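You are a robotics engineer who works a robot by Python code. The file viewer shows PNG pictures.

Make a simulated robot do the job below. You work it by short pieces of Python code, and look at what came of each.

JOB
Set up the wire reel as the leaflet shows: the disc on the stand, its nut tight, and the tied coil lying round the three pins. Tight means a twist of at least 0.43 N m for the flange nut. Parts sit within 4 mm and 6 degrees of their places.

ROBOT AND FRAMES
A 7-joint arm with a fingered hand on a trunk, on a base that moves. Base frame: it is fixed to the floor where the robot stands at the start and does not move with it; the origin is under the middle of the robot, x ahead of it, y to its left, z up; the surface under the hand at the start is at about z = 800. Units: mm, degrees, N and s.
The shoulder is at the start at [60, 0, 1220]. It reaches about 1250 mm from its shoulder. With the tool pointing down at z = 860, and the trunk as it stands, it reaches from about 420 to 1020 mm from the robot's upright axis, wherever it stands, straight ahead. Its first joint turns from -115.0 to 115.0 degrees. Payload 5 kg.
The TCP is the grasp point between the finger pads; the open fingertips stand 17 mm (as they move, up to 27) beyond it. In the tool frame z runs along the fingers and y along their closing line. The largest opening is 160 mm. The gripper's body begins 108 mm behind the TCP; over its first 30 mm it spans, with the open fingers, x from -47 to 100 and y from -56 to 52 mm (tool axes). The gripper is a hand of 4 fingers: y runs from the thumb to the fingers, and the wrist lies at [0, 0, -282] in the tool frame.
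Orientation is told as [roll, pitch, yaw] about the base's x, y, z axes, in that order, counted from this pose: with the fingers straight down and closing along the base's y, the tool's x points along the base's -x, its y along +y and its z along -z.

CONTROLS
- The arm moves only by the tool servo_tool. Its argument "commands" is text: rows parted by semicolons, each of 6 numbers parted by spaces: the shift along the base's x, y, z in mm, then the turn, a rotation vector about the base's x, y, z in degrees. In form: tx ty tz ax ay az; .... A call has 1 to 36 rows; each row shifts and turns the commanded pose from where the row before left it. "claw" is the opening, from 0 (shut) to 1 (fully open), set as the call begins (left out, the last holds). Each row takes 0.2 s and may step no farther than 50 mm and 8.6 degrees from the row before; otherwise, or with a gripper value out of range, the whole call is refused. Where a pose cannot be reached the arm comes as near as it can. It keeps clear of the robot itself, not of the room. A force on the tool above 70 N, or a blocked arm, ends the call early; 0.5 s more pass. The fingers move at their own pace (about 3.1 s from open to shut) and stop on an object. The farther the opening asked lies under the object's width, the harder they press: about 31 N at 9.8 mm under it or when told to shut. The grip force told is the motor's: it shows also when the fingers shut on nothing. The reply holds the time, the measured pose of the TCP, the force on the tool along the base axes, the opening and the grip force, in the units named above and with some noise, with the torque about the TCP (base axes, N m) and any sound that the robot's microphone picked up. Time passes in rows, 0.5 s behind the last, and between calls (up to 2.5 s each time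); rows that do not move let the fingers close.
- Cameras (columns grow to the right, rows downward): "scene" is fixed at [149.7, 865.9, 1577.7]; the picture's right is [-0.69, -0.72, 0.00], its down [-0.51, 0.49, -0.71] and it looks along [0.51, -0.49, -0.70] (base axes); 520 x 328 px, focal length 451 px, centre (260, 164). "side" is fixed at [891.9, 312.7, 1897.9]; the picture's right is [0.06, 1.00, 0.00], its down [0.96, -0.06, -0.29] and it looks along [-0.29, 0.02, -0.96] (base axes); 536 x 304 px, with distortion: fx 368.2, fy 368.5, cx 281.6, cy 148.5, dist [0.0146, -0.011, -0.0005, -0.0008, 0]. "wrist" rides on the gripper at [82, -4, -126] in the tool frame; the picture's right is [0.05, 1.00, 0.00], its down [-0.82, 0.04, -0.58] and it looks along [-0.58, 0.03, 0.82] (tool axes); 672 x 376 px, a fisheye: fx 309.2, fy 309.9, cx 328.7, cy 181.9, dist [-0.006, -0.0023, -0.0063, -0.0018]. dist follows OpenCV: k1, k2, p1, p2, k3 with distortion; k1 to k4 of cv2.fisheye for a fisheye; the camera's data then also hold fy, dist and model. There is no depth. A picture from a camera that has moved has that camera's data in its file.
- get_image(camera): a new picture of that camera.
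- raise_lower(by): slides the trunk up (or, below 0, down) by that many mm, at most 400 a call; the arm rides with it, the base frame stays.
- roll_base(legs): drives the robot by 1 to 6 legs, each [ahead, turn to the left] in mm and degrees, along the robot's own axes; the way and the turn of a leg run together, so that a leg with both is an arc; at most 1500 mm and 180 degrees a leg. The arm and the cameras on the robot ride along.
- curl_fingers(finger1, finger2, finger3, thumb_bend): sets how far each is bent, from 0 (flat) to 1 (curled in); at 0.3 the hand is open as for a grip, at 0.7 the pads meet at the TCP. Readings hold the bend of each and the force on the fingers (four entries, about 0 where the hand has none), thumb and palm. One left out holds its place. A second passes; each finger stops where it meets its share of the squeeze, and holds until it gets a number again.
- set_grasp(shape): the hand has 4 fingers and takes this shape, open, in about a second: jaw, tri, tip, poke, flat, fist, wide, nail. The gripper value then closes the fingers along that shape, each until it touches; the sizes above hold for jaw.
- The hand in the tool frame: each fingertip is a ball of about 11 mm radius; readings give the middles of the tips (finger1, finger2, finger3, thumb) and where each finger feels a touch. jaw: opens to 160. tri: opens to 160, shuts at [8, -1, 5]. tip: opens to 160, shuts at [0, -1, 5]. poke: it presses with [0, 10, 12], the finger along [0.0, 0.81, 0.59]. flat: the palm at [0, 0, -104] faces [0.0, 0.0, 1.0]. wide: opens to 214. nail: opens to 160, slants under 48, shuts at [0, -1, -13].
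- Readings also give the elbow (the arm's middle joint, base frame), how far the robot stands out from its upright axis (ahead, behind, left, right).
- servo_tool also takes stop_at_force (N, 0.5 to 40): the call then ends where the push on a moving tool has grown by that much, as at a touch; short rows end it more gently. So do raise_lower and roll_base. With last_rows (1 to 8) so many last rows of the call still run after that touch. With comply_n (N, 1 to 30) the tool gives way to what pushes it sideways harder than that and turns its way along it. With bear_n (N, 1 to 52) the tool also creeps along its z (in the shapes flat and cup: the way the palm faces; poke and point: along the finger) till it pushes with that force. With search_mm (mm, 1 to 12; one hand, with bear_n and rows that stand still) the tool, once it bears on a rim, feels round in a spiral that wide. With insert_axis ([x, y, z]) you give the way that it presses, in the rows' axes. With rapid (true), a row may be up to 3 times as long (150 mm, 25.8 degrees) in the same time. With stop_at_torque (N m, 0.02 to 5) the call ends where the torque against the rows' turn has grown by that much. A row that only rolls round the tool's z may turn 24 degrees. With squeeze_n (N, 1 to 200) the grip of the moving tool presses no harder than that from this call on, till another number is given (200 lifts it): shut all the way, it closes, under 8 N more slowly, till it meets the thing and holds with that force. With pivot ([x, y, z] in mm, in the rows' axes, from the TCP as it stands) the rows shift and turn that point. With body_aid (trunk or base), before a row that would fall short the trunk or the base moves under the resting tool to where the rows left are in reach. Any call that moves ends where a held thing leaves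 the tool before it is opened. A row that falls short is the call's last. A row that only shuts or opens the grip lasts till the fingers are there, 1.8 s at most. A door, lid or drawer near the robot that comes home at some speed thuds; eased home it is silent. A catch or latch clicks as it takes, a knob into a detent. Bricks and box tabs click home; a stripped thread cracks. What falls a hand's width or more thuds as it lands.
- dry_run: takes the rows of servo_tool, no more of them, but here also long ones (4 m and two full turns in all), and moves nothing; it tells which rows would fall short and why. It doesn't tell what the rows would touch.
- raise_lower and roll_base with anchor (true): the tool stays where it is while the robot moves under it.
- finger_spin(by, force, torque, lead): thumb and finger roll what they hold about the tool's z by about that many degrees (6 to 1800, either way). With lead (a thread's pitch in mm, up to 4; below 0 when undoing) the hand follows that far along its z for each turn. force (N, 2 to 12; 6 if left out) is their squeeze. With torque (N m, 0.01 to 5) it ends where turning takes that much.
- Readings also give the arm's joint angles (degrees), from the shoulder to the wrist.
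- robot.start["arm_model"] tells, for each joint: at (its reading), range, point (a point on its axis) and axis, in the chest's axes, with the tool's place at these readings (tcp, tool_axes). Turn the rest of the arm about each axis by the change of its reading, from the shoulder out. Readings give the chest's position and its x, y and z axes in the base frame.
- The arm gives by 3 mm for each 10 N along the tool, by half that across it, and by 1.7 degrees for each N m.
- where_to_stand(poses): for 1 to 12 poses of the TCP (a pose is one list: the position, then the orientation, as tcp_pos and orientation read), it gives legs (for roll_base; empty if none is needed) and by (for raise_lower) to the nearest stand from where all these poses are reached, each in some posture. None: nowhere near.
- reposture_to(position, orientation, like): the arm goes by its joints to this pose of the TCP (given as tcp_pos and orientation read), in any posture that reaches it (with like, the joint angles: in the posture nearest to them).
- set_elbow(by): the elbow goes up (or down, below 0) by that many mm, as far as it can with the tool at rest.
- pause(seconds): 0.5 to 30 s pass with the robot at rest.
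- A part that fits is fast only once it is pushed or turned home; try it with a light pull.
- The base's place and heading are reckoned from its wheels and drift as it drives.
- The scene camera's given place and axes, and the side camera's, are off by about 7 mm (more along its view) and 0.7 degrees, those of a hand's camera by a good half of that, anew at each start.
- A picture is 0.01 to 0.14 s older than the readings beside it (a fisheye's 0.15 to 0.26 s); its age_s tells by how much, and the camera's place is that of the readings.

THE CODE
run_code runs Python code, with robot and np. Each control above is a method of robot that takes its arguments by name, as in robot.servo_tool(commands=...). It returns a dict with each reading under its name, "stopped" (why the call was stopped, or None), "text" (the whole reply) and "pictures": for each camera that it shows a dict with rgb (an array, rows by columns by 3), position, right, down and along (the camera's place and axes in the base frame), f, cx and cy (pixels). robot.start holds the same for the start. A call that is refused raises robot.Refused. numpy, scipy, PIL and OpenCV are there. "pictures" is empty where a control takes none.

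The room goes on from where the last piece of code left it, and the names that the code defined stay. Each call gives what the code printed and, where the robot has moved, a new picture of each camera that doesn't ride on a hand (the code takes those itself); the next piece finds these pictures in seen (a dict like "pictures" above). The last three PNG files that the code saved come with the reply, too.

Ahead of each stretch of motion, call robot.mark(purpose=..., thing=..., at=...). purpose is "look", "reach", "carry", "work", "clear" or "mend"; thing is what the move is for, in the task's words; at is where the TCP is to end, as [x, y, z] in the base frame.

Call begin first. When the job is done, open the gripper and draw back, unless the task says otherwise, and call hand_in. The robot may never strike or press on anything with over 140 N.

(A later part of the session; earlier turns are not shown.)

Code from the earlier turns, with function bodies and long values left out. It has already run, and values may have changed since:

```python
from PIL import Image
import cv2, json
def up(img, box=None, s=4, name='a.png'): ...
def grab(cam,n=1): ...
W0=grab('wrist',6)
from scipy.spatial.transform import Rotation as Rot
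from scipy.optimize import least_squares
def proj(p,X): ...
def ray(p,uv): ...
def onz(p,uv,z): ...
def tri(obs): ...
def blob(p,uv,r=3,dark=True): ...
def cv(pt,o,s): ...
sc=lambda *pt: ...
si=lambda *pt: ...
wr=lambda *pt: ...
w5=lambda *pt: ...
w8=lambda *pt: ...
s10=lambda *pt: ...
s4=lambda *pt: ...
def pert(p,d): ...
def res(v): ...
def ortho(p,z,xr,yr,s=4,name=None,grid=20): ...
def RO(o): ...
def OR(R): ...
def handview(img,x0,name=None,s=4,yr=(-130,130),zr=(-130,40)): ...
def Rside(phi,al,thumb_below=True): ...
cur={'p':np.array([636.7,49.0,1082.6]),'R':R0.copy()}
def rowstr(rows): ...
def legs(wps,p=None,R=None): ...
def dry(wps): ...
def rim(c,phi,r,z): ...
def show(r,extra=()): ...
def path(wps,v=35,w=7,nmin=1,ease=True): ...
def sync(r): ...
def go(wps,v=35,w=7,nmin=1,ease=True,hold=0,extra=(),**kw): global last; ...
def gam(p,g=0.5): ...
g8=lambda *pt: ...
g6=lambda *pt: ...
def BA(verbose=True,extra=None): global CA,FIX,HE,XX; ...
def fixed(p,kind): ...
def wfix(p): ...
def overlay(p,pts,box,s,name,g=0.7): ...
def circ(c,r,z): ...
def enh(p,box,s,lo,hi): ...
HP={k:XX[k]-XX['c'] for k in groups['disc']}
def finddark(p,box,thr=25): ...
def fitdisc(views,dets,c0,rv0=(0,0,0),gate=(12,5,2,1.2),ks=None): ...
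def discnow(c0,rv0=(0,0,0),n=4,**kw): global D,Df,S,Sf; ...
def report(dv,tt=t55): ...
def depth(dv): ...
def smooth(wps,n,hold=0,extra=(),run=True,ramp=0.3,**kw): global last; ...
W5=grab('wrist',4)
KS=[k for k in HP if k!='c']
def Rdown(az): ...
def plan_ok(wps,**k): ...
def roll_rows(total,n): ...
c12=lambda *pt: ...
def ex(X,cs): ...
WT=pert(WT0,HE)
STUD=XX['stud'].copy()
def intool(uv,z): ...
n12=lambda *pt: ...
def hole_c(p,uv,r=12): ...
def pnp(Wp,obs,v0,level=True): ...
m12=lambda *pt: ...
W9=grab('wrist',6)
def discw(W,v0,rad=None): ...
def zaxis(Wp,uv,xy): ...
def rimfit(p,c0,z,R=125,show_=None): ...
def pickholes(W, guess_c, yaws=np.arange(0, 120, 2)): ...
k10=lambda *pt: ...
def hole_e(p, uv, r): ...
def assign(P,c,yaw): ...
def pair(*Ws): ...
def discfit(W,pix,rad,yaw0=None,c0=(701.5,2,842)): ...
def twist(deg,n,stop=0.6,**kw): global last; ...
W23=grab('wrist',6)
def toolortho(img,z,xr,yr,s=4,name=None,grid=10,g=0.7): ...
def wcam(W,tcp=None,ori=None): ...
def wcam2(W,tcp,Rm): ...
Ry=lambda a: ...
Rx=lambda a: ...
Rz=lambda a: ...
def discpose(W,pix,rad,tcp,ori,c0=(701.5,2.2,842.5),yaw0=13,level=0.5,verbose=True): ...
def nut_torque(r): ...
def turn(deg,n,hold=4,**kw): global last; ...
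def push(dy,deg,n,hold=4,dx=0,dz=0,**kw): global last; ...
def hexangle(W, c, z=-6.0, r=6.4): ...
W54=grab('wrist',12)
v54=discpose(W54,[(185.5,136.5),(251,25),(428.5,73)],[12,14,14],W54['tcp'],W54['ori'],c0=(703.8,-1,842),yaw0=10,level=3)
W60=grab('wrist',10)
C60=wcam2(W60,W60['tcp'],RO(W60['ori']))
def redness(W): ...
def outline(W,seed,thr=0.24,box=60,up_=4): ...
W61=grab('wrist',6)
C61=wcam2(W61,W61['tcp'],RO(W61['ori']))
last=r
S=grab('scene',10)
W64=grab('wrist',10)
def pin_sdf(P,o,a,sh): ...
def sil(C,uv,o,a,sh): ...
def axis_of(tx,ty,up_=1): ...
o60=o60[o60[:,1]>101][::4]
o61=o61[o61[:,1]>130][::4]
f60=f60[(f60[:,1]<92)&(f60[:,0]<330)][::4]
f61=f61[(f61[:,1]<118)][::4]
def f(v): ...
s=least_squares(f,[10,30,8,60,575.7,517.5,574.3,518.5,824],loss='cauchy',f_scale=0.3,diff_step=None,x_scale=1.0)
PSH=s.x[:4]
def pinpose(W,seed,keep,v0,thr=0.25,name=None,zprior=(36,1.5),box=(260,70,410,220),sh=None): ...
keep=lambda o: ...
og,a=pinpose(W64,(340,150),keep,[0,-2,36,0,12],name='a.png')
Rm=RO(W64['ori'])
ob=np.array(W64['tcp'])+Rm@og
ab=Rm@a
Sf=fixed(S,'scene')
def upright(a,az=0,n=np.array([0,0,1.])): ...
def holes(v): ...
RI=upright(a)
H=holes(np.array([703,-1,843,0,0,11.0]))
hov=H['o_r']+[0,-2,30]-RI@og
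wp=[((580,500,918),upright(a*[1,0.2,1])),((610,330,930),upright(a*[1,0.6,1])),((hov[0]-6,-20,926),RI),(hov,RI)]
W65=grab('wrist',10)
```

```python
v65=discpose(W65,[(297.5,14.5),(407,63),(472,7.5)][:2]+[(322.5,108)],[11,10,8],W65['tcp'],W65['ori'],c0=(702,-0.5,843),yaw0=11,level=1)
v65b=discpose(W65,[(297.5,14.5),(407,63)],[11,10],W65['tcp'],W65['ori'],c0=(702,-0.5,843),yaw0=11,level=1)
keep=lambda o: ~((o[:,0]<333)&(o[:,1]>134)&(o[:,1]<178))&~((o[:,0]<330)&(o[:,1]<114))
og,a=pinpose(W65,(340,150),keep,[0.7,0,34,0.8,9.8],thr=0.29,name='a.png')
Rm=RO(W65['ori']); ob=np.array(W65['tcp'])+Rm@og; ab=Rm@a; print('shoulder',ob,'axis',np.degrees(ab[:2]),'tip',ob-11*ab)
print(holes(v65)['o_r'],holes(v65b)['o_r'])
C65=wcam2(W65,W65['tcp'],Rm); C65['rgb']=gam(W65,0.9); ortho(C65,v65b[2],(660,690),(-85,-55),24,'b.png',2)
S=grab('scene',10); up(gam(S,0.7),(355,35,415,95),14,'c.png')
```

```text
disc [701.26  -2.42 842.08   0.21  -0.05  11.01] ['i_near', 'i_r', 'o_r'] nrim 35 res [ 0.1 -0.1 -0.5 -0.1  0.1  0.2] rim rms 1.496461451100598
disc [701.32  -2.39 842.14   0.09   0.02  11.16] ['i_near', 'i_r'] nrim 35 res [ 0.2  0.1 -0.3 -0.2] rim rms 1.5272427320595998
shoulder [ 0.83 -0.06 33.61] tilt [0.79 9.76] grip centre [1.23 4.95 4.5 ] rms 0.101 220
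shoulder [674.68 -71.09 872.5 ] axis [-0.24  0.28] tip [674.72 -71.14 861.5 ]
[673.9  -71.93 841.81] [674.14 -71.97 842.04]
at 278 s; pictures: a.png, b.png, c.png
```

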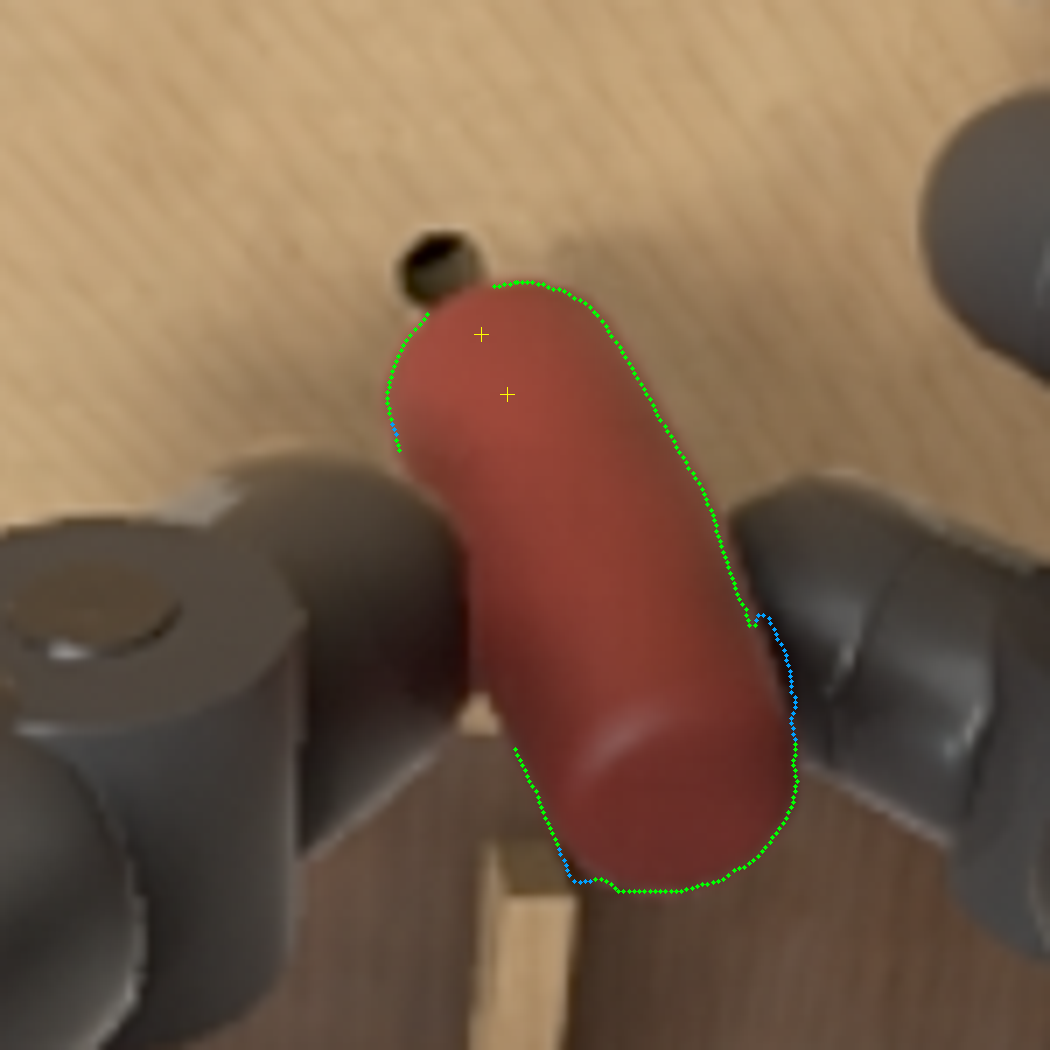

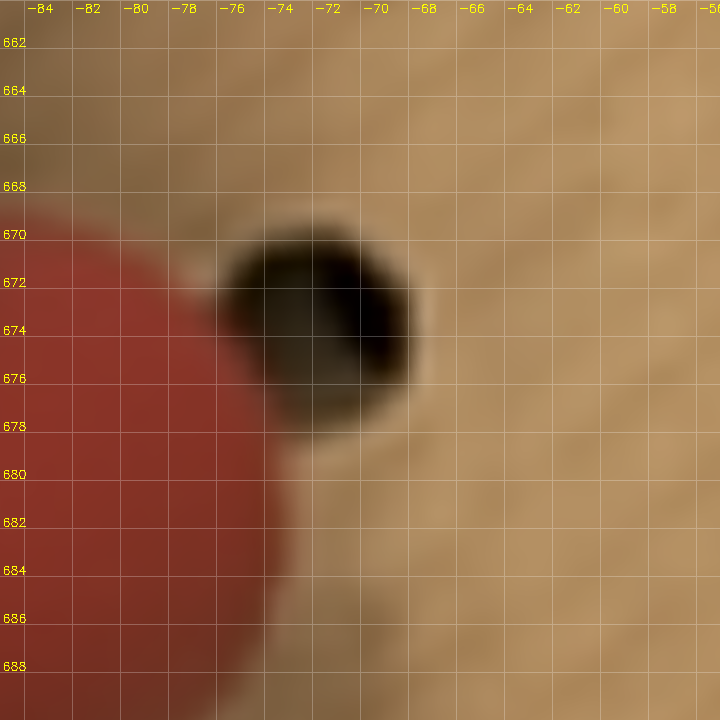

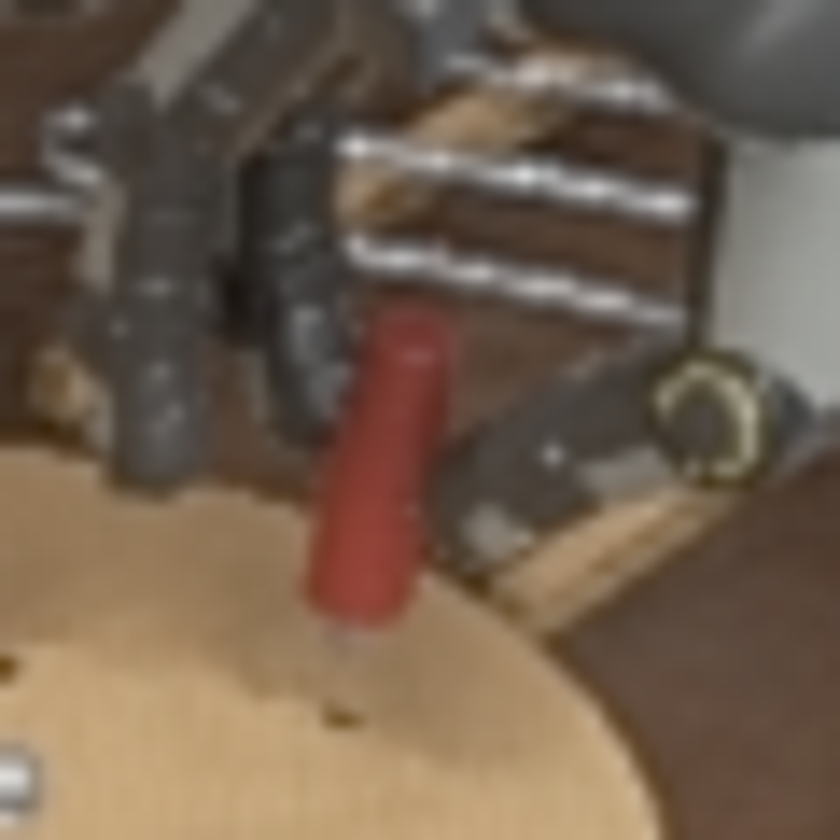

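```python
def autodisc(W,c0,yaw0,ks,level=0.7,verbose=True):
    Cw=wcam2(W,W['tcp'],RO(W['ori'])); Hh=holes(np.r_[c0,0,0,yaw0]); pix=[];rad=[]
    for k in ks:
        uv=proj(Cw,Hh[k])[0]; d=np.linalg.norm(Hh[k]-Cw['position']); pix.append(uv); rad.append(309*4.2/d*1.65)
    return discpose(W,pix,rad,W['tcp'],W['ori'],c0=c0,yaw0=yaw0,level=level,verbose=verbose)
def snap(n=8):
    W=grab('wrist',n); W['tcp']=last['tcp_pos']; W['ori']=last['orientation']; return W
r=go([(cur['p']+[-0.9,-0.7,-14.5],RI)],v=4,hold=3,extra=('finger forces',))
W66=snap(); up(gam(W66,0.8),None,2,'a.png')
v66=autodisc(W66,v65b[:3],11.1,['i_near','i_r','o_far'])
Rm=RO(W66['ori']); ob=np.array(W66['tcp'])+Rm@og; ab=Rm@a; print('tip',ob-12*ab,'hole',holes(v66)['o_r'])
```

```text
{'stopped': None, 'time_s': 280.0, 'tcp_pos': [669.4, -75.6, 891.1], 'orientation': [10.0, 0.5, -90.0], 'ft_force': [0.0, -0.5, 0.0], 'ft_torque': [-0.03, 0.02, -0.01], 'finger_gap': 45.7, 'grasp_force': 19.9, 'finger forces': [0.0, 19.9, 0.0, 0.1, 19.9, 0.1]}
   mean force : [0.12, 0.08, -0.62]
   touch : [None, [1.3, 14.4, 5.8], None, [1.6, -5.6, 3.7]]
   joints allow a turn about the tool's z of : [240.0, -230.0]
  cmd [668.87 -74.4  892.16] [  9.8    0.81 -89.93]
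disc [701.04  -4.38 841.96   0.29   0.02  11.16] ['i_near', 'i_r', 'o_far'] nrim 34 res [ 0.2  0.  -0.1 -0.1 -0.3  0. ] rim rms 0.7261506913239454
tip [675.23 -74.54 846.  ] hole [673.85 -73.96 841.63]
at 280 s; pictures: scene, side, a.png
```

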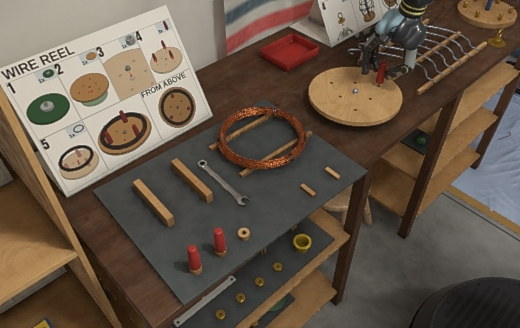

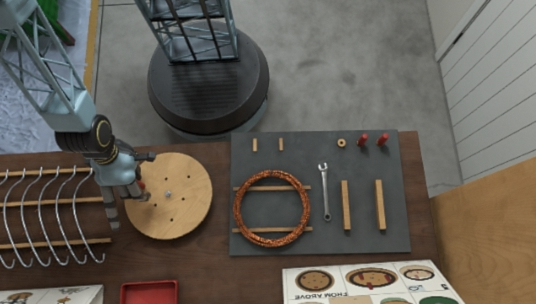

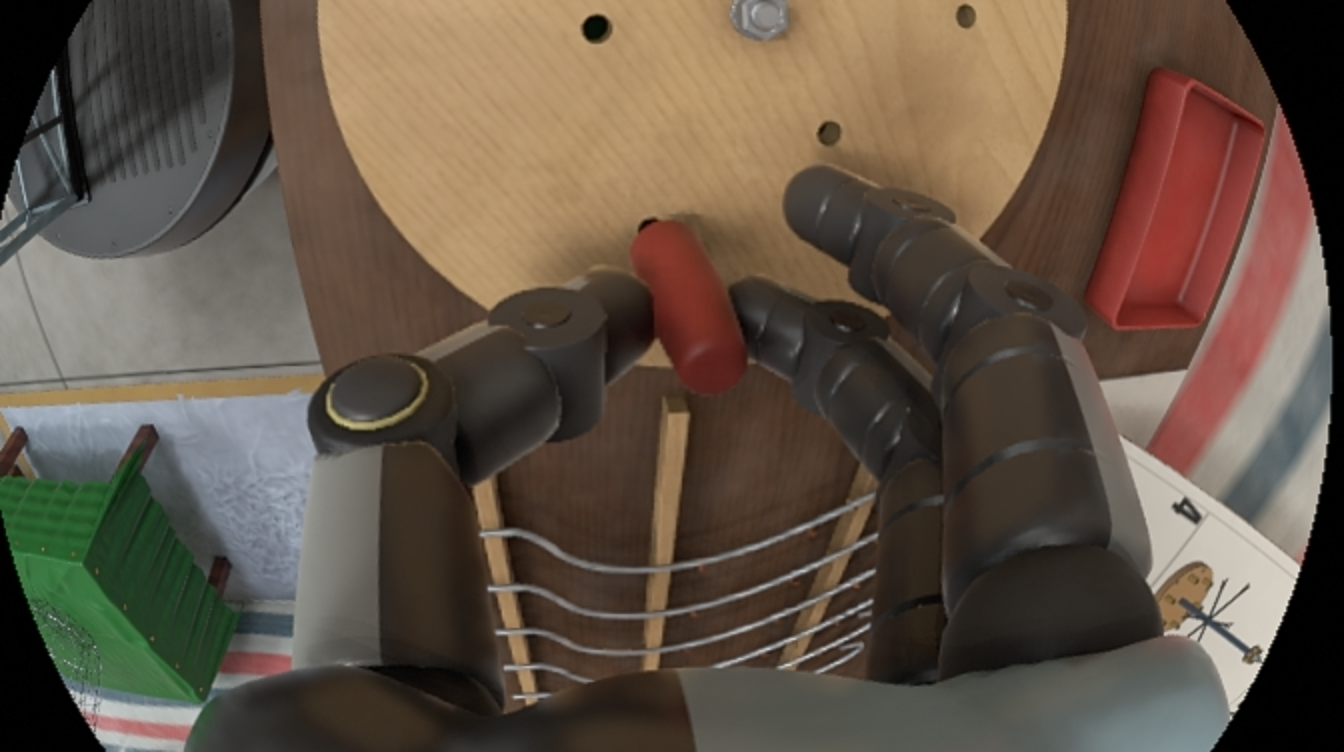

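```python
robot.mark(purpose="work",thing="first red pin (push it into its hole)",at=[668,-74,875])
rows=[np.r_[-1.5,0.5,-0.8,0,0,0],np.r_[0,0,-0.8,0,0,0]]+[np.r_[0,0,-1.5,0,0,0]]*10+[np.zeros(6)]*2
r=robot.servo_tool(commands=rowstr(rows),stop_at_force=3); last=r; sync(r); show(r,('finger forces','mean force'))
W67=snap(); up(gam(W67,0.8),None,2,'a.png')
v67=autodisc(W67,v66[:3],11.1,['i_near','i_r','o_far'],level=3)
Rm=RO(W67['ori']); ob=np.array(W67['tcp'])+Rm@og; ab=Rm@a; print('shoulder',ob,'tip',ob-12*ab,'hole',holes(v67)['o_r'])
S=grab('scene',10); up(gam(S,0.7),(355,35,415,95),14,'c.png')
```

```text
{'stopped': "stopped in row 7: the force on the tool changed by as much as was asked; the commanded pose now lies on the row's line, as far along as the tool got", 'time_s': 281.8, 'tcp_pos': [667.7, -74.5, 886.2], 'orientation': [10.0, 0.5, -90.0], 'ft_force': [-0.2, -0.7, 1.3], 'ft_torque': [-0.01, -0.02, -0.04], 'finger_gap': 45.9, 'grasp_force': 20.5, 'finger forces': [0.0, 20.5, 0.1, 0.0, 20.4, 0.2], 'mean force': None}
   touch : [None, [1.2, 16.1, 6.1], None, [0.1, -5.6, 3.7]]
   joints allow a turn about the tool's z of : [240.0, -230.0]
   stopped in row 7 : the force on the tool changed by as much as was asked; the commanded pose now lies on the row's line, as far along as the tool got
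disc [700.74  -3.31 842.04   2.18  -0.4   11.11] ['i_near', 'i_r', 'o_far'] nrim 36 res [ 0.2  0.  -0.1 -0.1 -0.3  0. ] rim rms 0.7128576020737526
shoulder [673.48 -73.39 853.1 ] tip [673.53 -73.44 841.1 ] hole [673.5  -72.81 839.21]
at 282 s; pictures: scene, side, a.png, c.png
```

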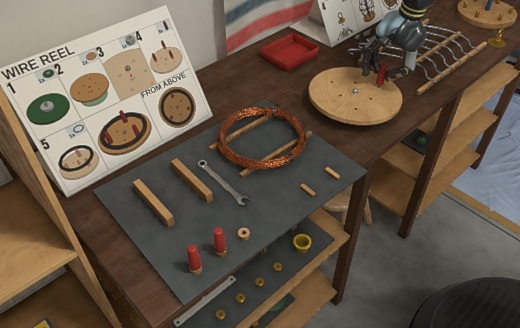

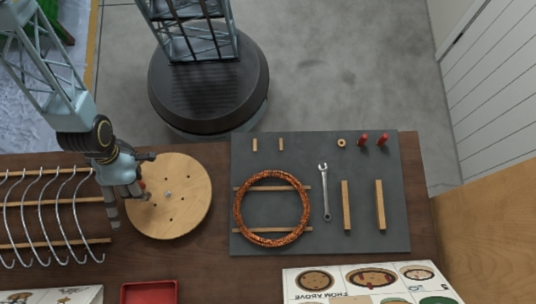

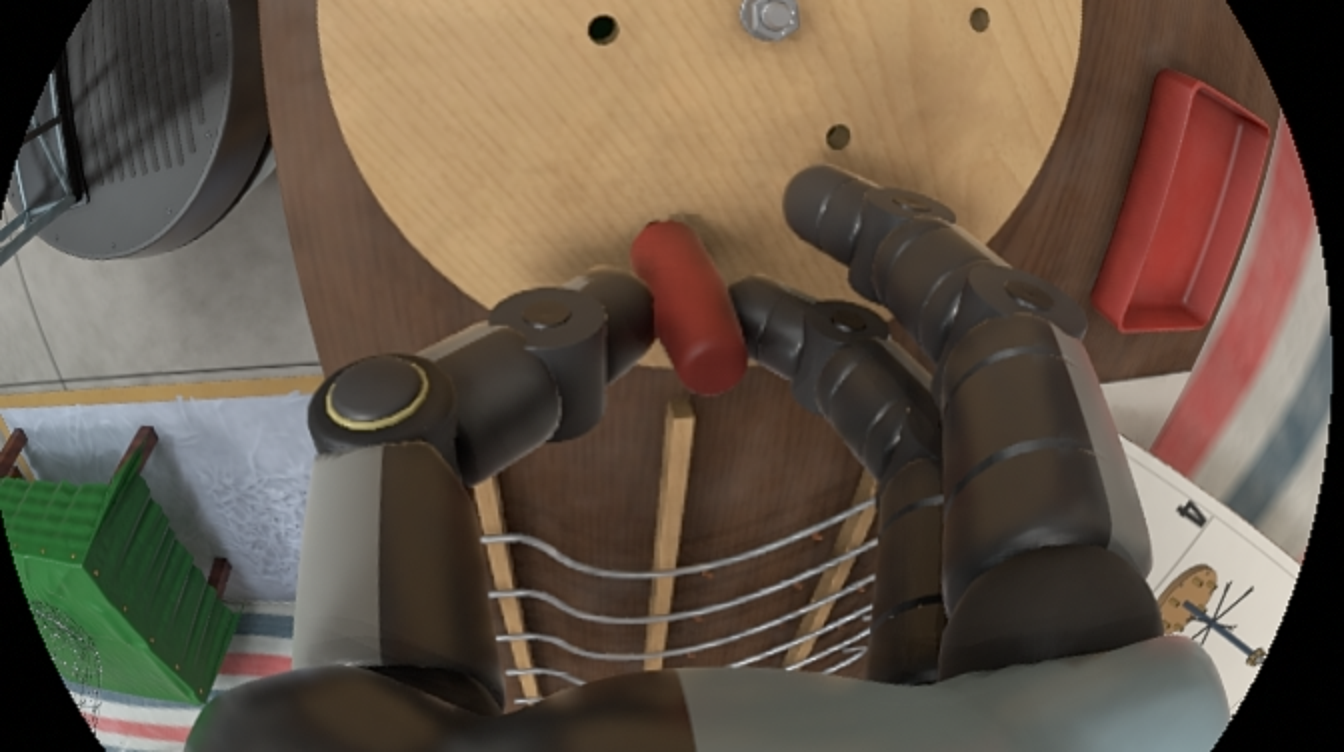

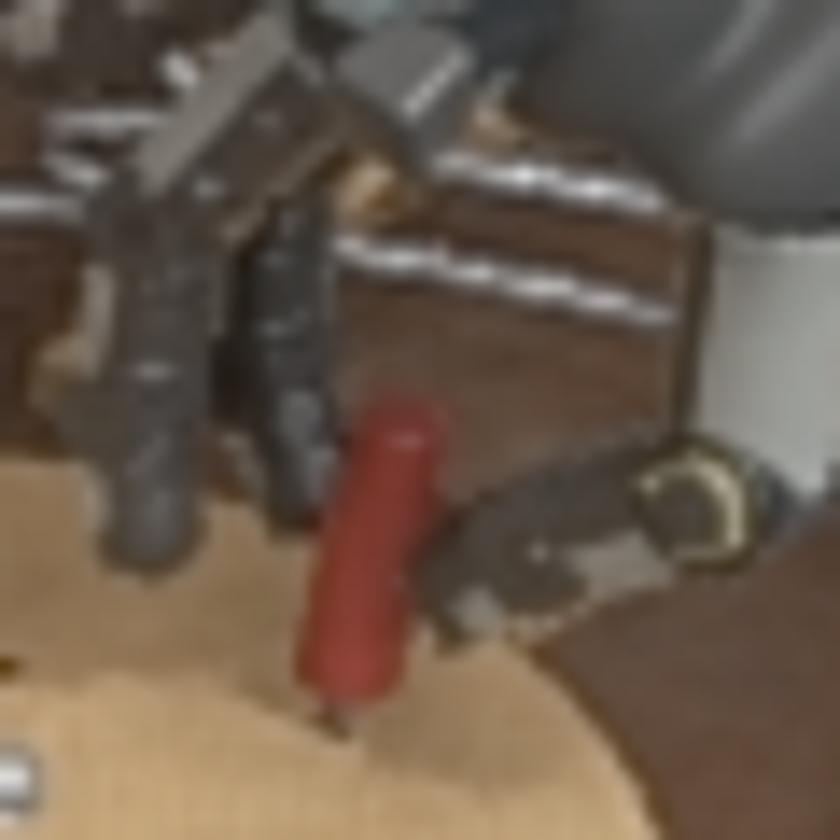

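```python
up(gam(W23,0.8),None,2,'a.png')
W23['ori']=OR(W23['tcp'][1]) if isinstance(W23['tcp'],tuple) else W23['ori']
tcp23=W23['tcp'][0]
print(W23['ori'],tcp23)
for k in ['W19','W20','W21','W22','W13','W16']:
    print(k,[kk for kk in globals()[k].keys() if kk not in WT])
print(STUD)
```

```text
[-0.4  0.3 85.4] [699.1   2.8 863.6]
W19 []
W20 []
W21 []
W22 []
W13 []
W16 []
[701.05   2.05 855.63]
at 282 s; pictures: a.png
```

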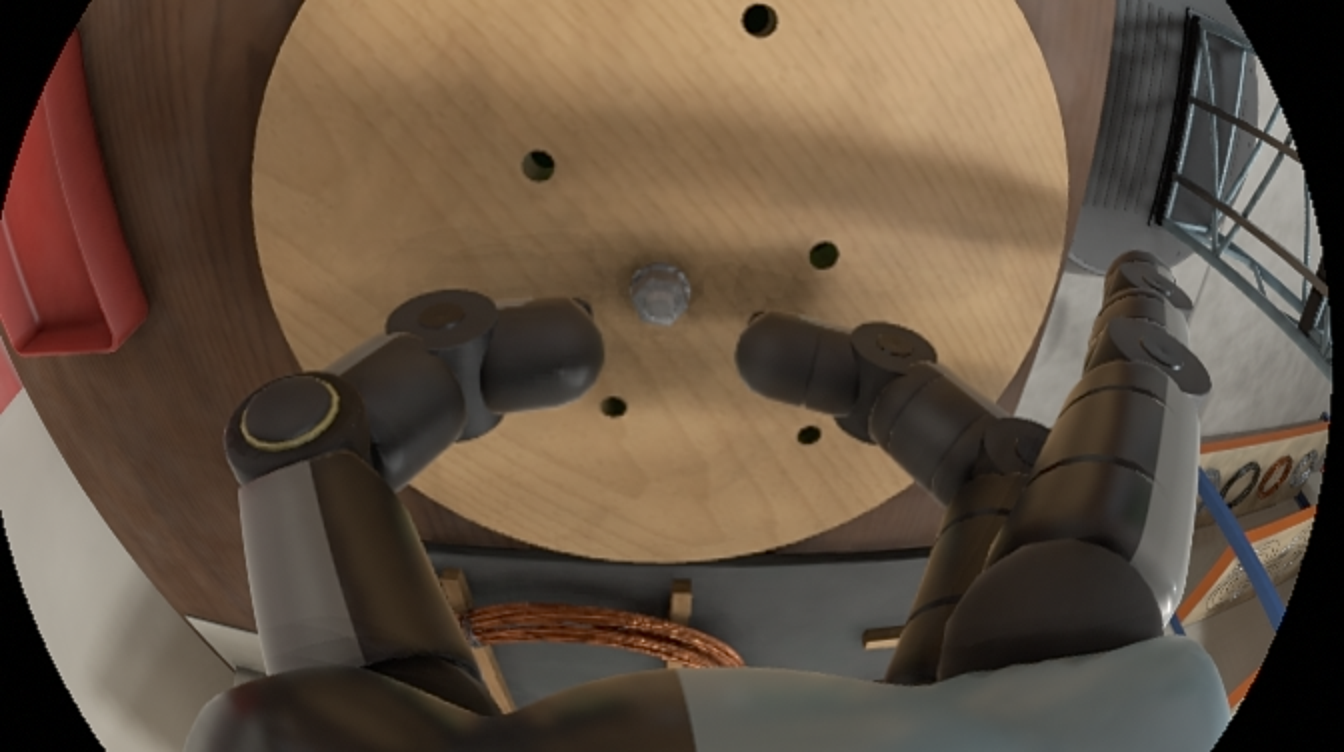

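```python
W23b=dict(W23); W23b['tcp']=tcp23
v23=discpose(W23b,[(379.5,10),(269,82.5),(411.5,127.5),(306.5,203),(404,217)],[13,12,11,9,9],tcp23,W23['ori'],c0=(701.5,2,842),yaw0=13,level=3)
def drawnut(W,v,name,zs=(0,),r=8.1,half=24,sc=16,ret=False):
    Cw=wcam2(W,W['tcp'],RO(W['ori'])); uv=proj(Cw,v[:3]+[0,0,4])[0]; box=(int(uv[0])-half,int(uv[1])-half,int(uv[0])+half,int(uv[1])+half)
    im=np.array(Image.fromarray(gam(W,0.8)).crop(box).resize((2*half*sc,)*2,Image.BICUBIC))
    th=np.radians(np.arange(0,360,8))
    for z,col in zip(zs,[(0,255,0),(255,0,0),(0,200,255)]):
        for q in proj(Cw,v[:3]+np.c_[r*np.cos(th),r*np.sin(th),np.full(len(th),z)]): cv2.circle(im,tuple(int(x) for x in (q-box[:2]+0.5)*sc),2,col,-1)
    if name: Image.fromarray(im).save(name)
    return im
a_=drawnut(W23b,v23,None,zs=(0,3),sc=14); b_=drawnut(W54,v54,None,zs=(0,3),sc=14)
Image.fromarray(np.hstack([a_,b_])).save('a.png')
```

```text
disc [700.83   4.1  845.13  -0.24  -0.18  12.59] ['o_r', 'i_r', 'i_near', 'i_l', 'o_l'] nrim 61 res [-0.1  0.2  0.4 -0.  -0.2 -0.   0.1 -0.2 -0.1 -0.2] rim rms 0.169089986226837
at 282 s; pictures: a.png
```

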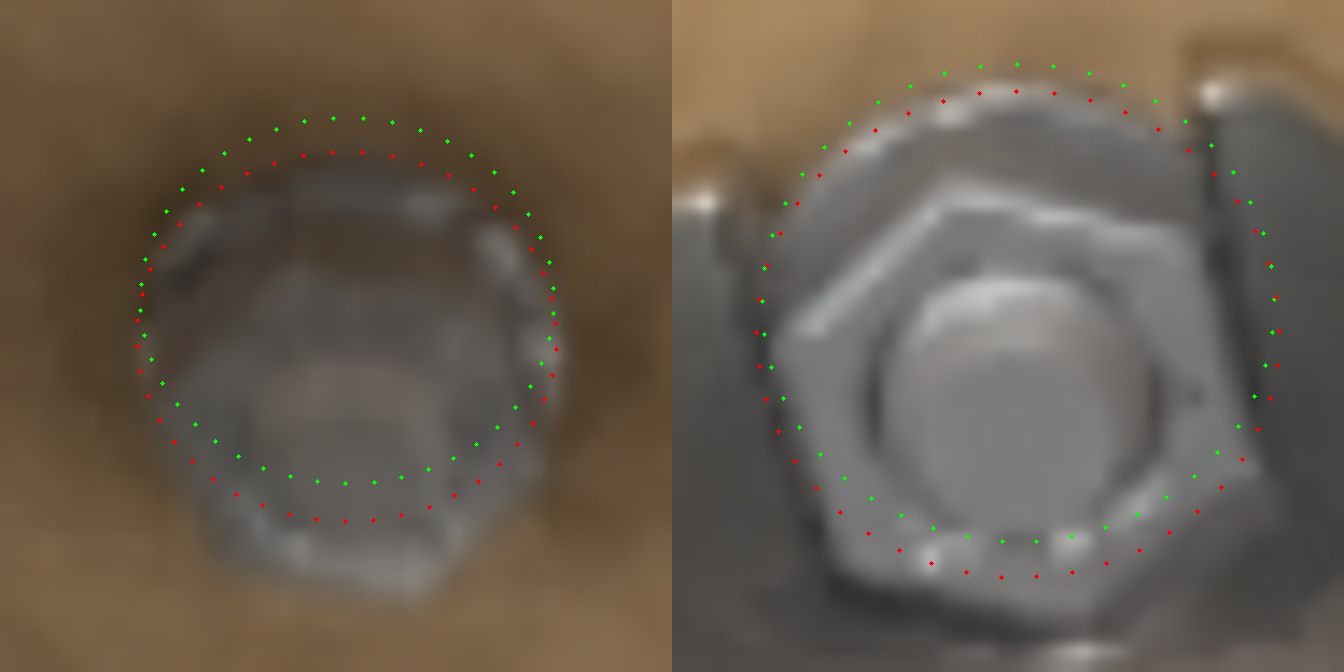

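```python
def crop(W,X,half,sc,g=0.7,cam=None):
    uv=proj(cam or wfix(W),X)[0]; box=(int(uv[0])-half,int(uv[1])-half,int(uv[0])+half,int(uv[1])+half)
    return np.array(Image.fromarray(gam(W,g)).crop(box).resize((2*half*sc,)*2,Image.BICUBIC))
a_=crop(W9,[701,2,847],30,11); b_=crop(W0,[701,2,835],30,11)
Image.fromarray(np.hstack([a_,b_])).save('a.png')
up(gam(W5,0.7),None,2,'b.png')
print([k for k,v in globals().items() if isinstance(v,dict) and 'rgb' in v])
up(gam(S,0.8),(20,35,160,130),9,'c.png')
```

```text
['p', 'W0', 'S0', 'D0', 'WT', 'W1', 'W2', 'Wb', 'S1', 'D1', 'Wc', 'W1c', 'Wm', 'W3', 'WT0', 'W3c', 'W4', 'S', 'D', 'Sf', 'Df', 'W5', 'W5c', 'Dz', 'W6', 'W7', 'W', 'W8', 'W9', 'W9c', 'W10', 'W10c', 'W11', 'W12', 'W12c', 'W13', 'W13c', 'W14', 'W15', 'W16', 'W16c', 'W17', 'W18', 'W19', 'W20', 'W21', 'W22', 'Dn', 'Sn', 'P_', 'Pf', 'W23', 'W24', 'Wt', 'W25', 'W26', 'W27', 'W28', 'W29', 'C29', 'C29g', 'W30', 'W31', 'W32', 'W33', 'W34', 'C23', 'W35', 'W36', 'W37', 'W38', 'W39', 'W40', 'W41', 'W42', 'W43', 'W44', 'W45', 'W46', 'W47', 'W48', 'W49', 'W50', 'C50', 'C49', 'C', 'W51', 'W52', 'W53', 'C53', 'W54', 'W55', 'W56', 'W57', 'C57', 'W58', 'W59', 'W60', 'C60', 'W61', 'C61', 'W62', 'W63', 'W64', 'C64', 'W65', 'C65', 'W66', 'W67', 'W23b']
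at 282 s; pictures: a.png, b.png, c.png
```

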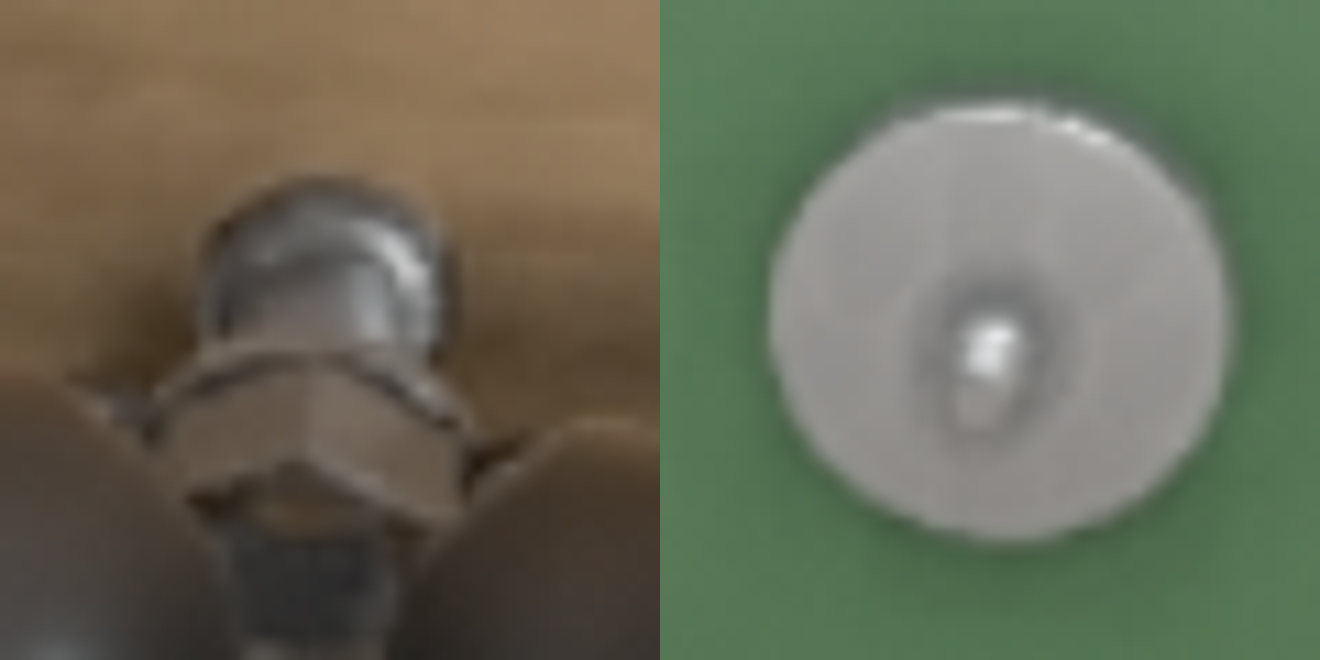

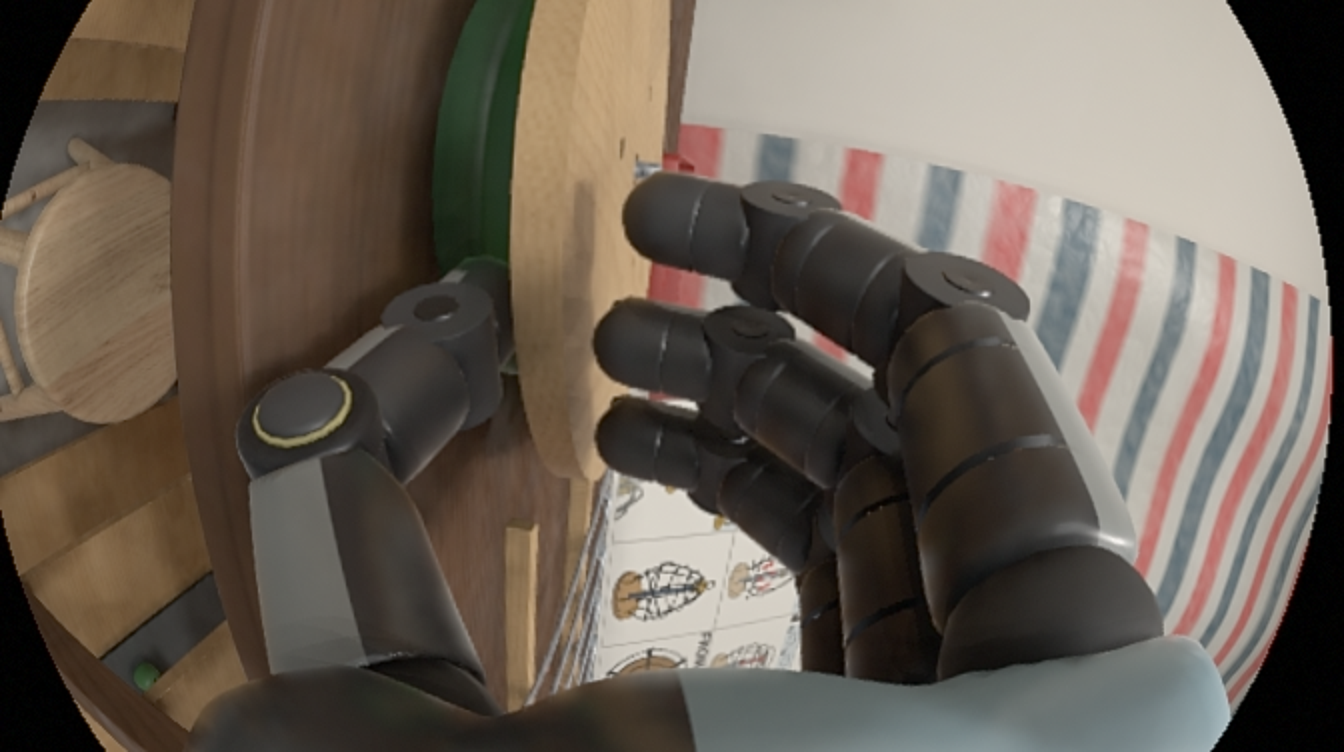

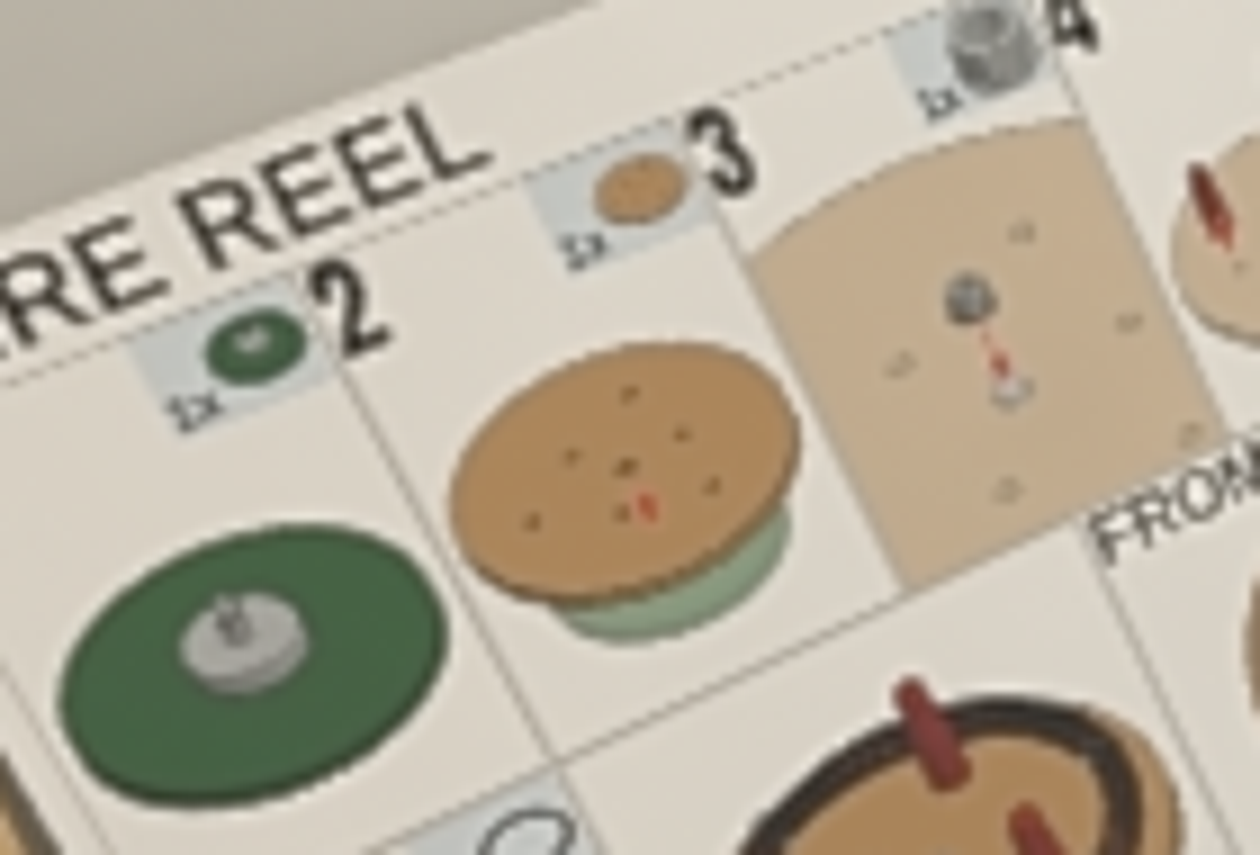

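```python
rows=[np.r_[0,0.2,2.0,0,0,0],np.r_[0,0.7,1.6,0,0,0]]+[np.zeros(6)]*3
r=robot.servo_tool(commands=rowstr(rows)); last=r; sync(r); show(r,('finger forces','mean force'))
W68=snap(12)
def relpin(W,hole,ks,keep=keep,v0=None,name=None,c0=None,yaw0=11.1,thr=0.29):
    global og,a,vd
    vd=autodisc(W,vd[:3] if c0 is None else c0,yaw0,ks,level=3)
    og,a=pinpose(W,(340,150) if v0 is None else v0,keep,np.r_[og,np.degrees(np.arctan2(a[:2],-a[2]))],thr=thr,name=name)
    Rm=RO(W['ori']); ob=np.array(W['tcp'])+Rm@og; ab=Rm@a; h=holes(vd)[hole]
    print('shoulder over disc',round(ob[2]-h[2],1),'pin lean',np.degrees(ab[:2]).round(1),'tip-hole',(ob-14*ab-h).round(2))
    return ob,ab,h
vd=v67
ob,ab,h=relpin(W68,'o_r',['i_near','i_r','o_far'],name='a.png')
```

```text
{'stopped': None, 'time_s': 282.9, 'tcp_pos': [666.5, -73.8, 890.7], 'orientation': [10.0, 0.5, -90.0], 'ft_force': [0.4, 0.5, -0.1], 'ft_torque': [0.0, 0.04, 0.0], 'finger_gap': 45.9, 'grasp_force': 20.3, 'finger forces': [0.1, 20.2, 0.0, 0.0, 20.0, 0.0], 'mean force': [-0.08, -0.27, -0.16]}
   touch : [None, [0.8, 16.2, 6.0], None, [1.1, -6.4, 4.0]]
   joints allow a turn about the tool's z of : [240.0, -230.0]
disc [700.72  -4.54 844.36   0.2    0.04  10.51] ['i_near', 'i_r', 'o_far'] nrim 34 res [ 0.2  0.  -0.1 -0.1 -0.3 -0. ] rim rms 0.11793629726736315
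shoulder [ 0.21 -0.07 35.19] tilt [ 0.08 10.27] grip centre [0.26 5.49 4.5 ] rms 0.104 217
shoulder over disc 11.9 pin lean [ 0.3 -0.4] tip-hole [-0.27  0.62 -2.11]
at 283 s; pictures: scene, side, a.png
```

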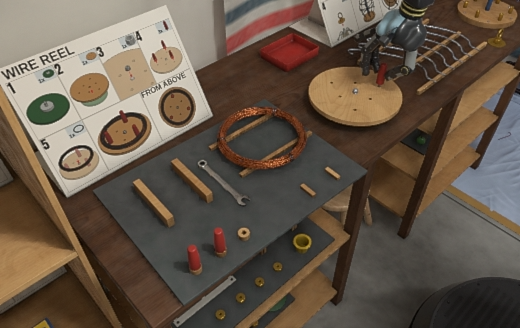

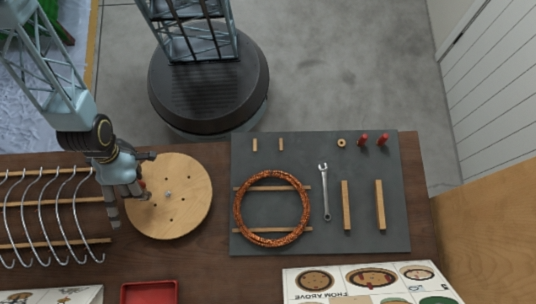

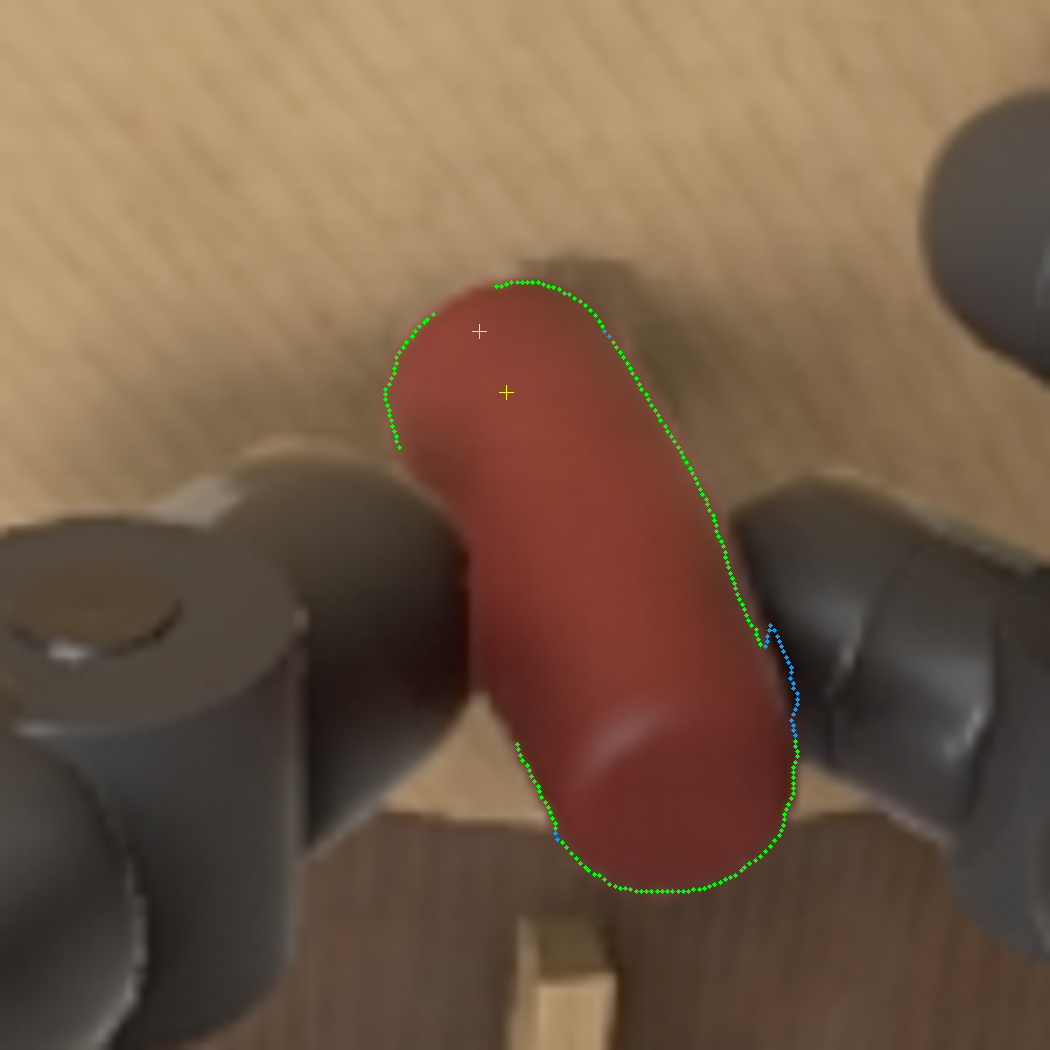

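```python
rows=[np.r_[0,0,-1.5,0,0,0]]*14+[np.zeros(6)]*2
r=robot.servo_tool(commands=rowstr(rows),stop_at_force=8); last=r; sync(r); show(r,('finger forces','mean force'))
W69=snap(8); up(gam(W69,0.8),None,2,'b.png')
S=grab('scene',10); up(gam(S,0.7),(300,35,420,135),9,'c.png')
ob,ab,h=relpin(W69,'o_r',['i_near','i_r','o_far'],name='a.png',yaw0=10.5)
```

```text
{'stopped': "stopped in row 14: the force on the tool changed by as much as was asked; the commanded pose now lies on the row's line, as far along as the tool got", 'time_s': 286.2, 'tcp_pos': [666.9, -74.2, 875.6], 'orientation': [10.0, 0.6, -90.0], 'ft_force': [0.6, -0.7, 2.3], 'ft_torque': [0.04, -0.04, -0.01], 'finger_gap': 45.9, 'grasp_force': 20.6, 'finger forces': [0.0, 20.9, 0.0, 0.0, 20.7, 0.1], 'mean force': None}
   touch : [None, [0.6, 16.0, 6.2], None, [1.6, -5.6, 4.5]]
   joints allow a turn about the tool's z of : [240.0, -230.0]
   stopped in row 14 : the force on the tool changed by as much as was asked; the commanded pose now lies on the row's line, as far along as the tool got
disc [700.68  -3.83 843.75   2.73  -0.8   11.56] ['i_near', 'i_r', 'o_far'] nrim 37 res [ 0.2  0.  -0.1 -0.1 -0.3  0. ] rim rms 0.24058375212239744
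shoulder [ 0.91  0.21 34.76] tilt [-0.83  9.89] grip centre [0.47 5.49 4.5 ] rms 0.113 228
shoulder over disc 1.4 pin lean [-0.1 -1.4] tip-hole [ -0.84   0.92 -12.64]
at 286 s; pictures: scene, side, b.png, c.png, a.png
```

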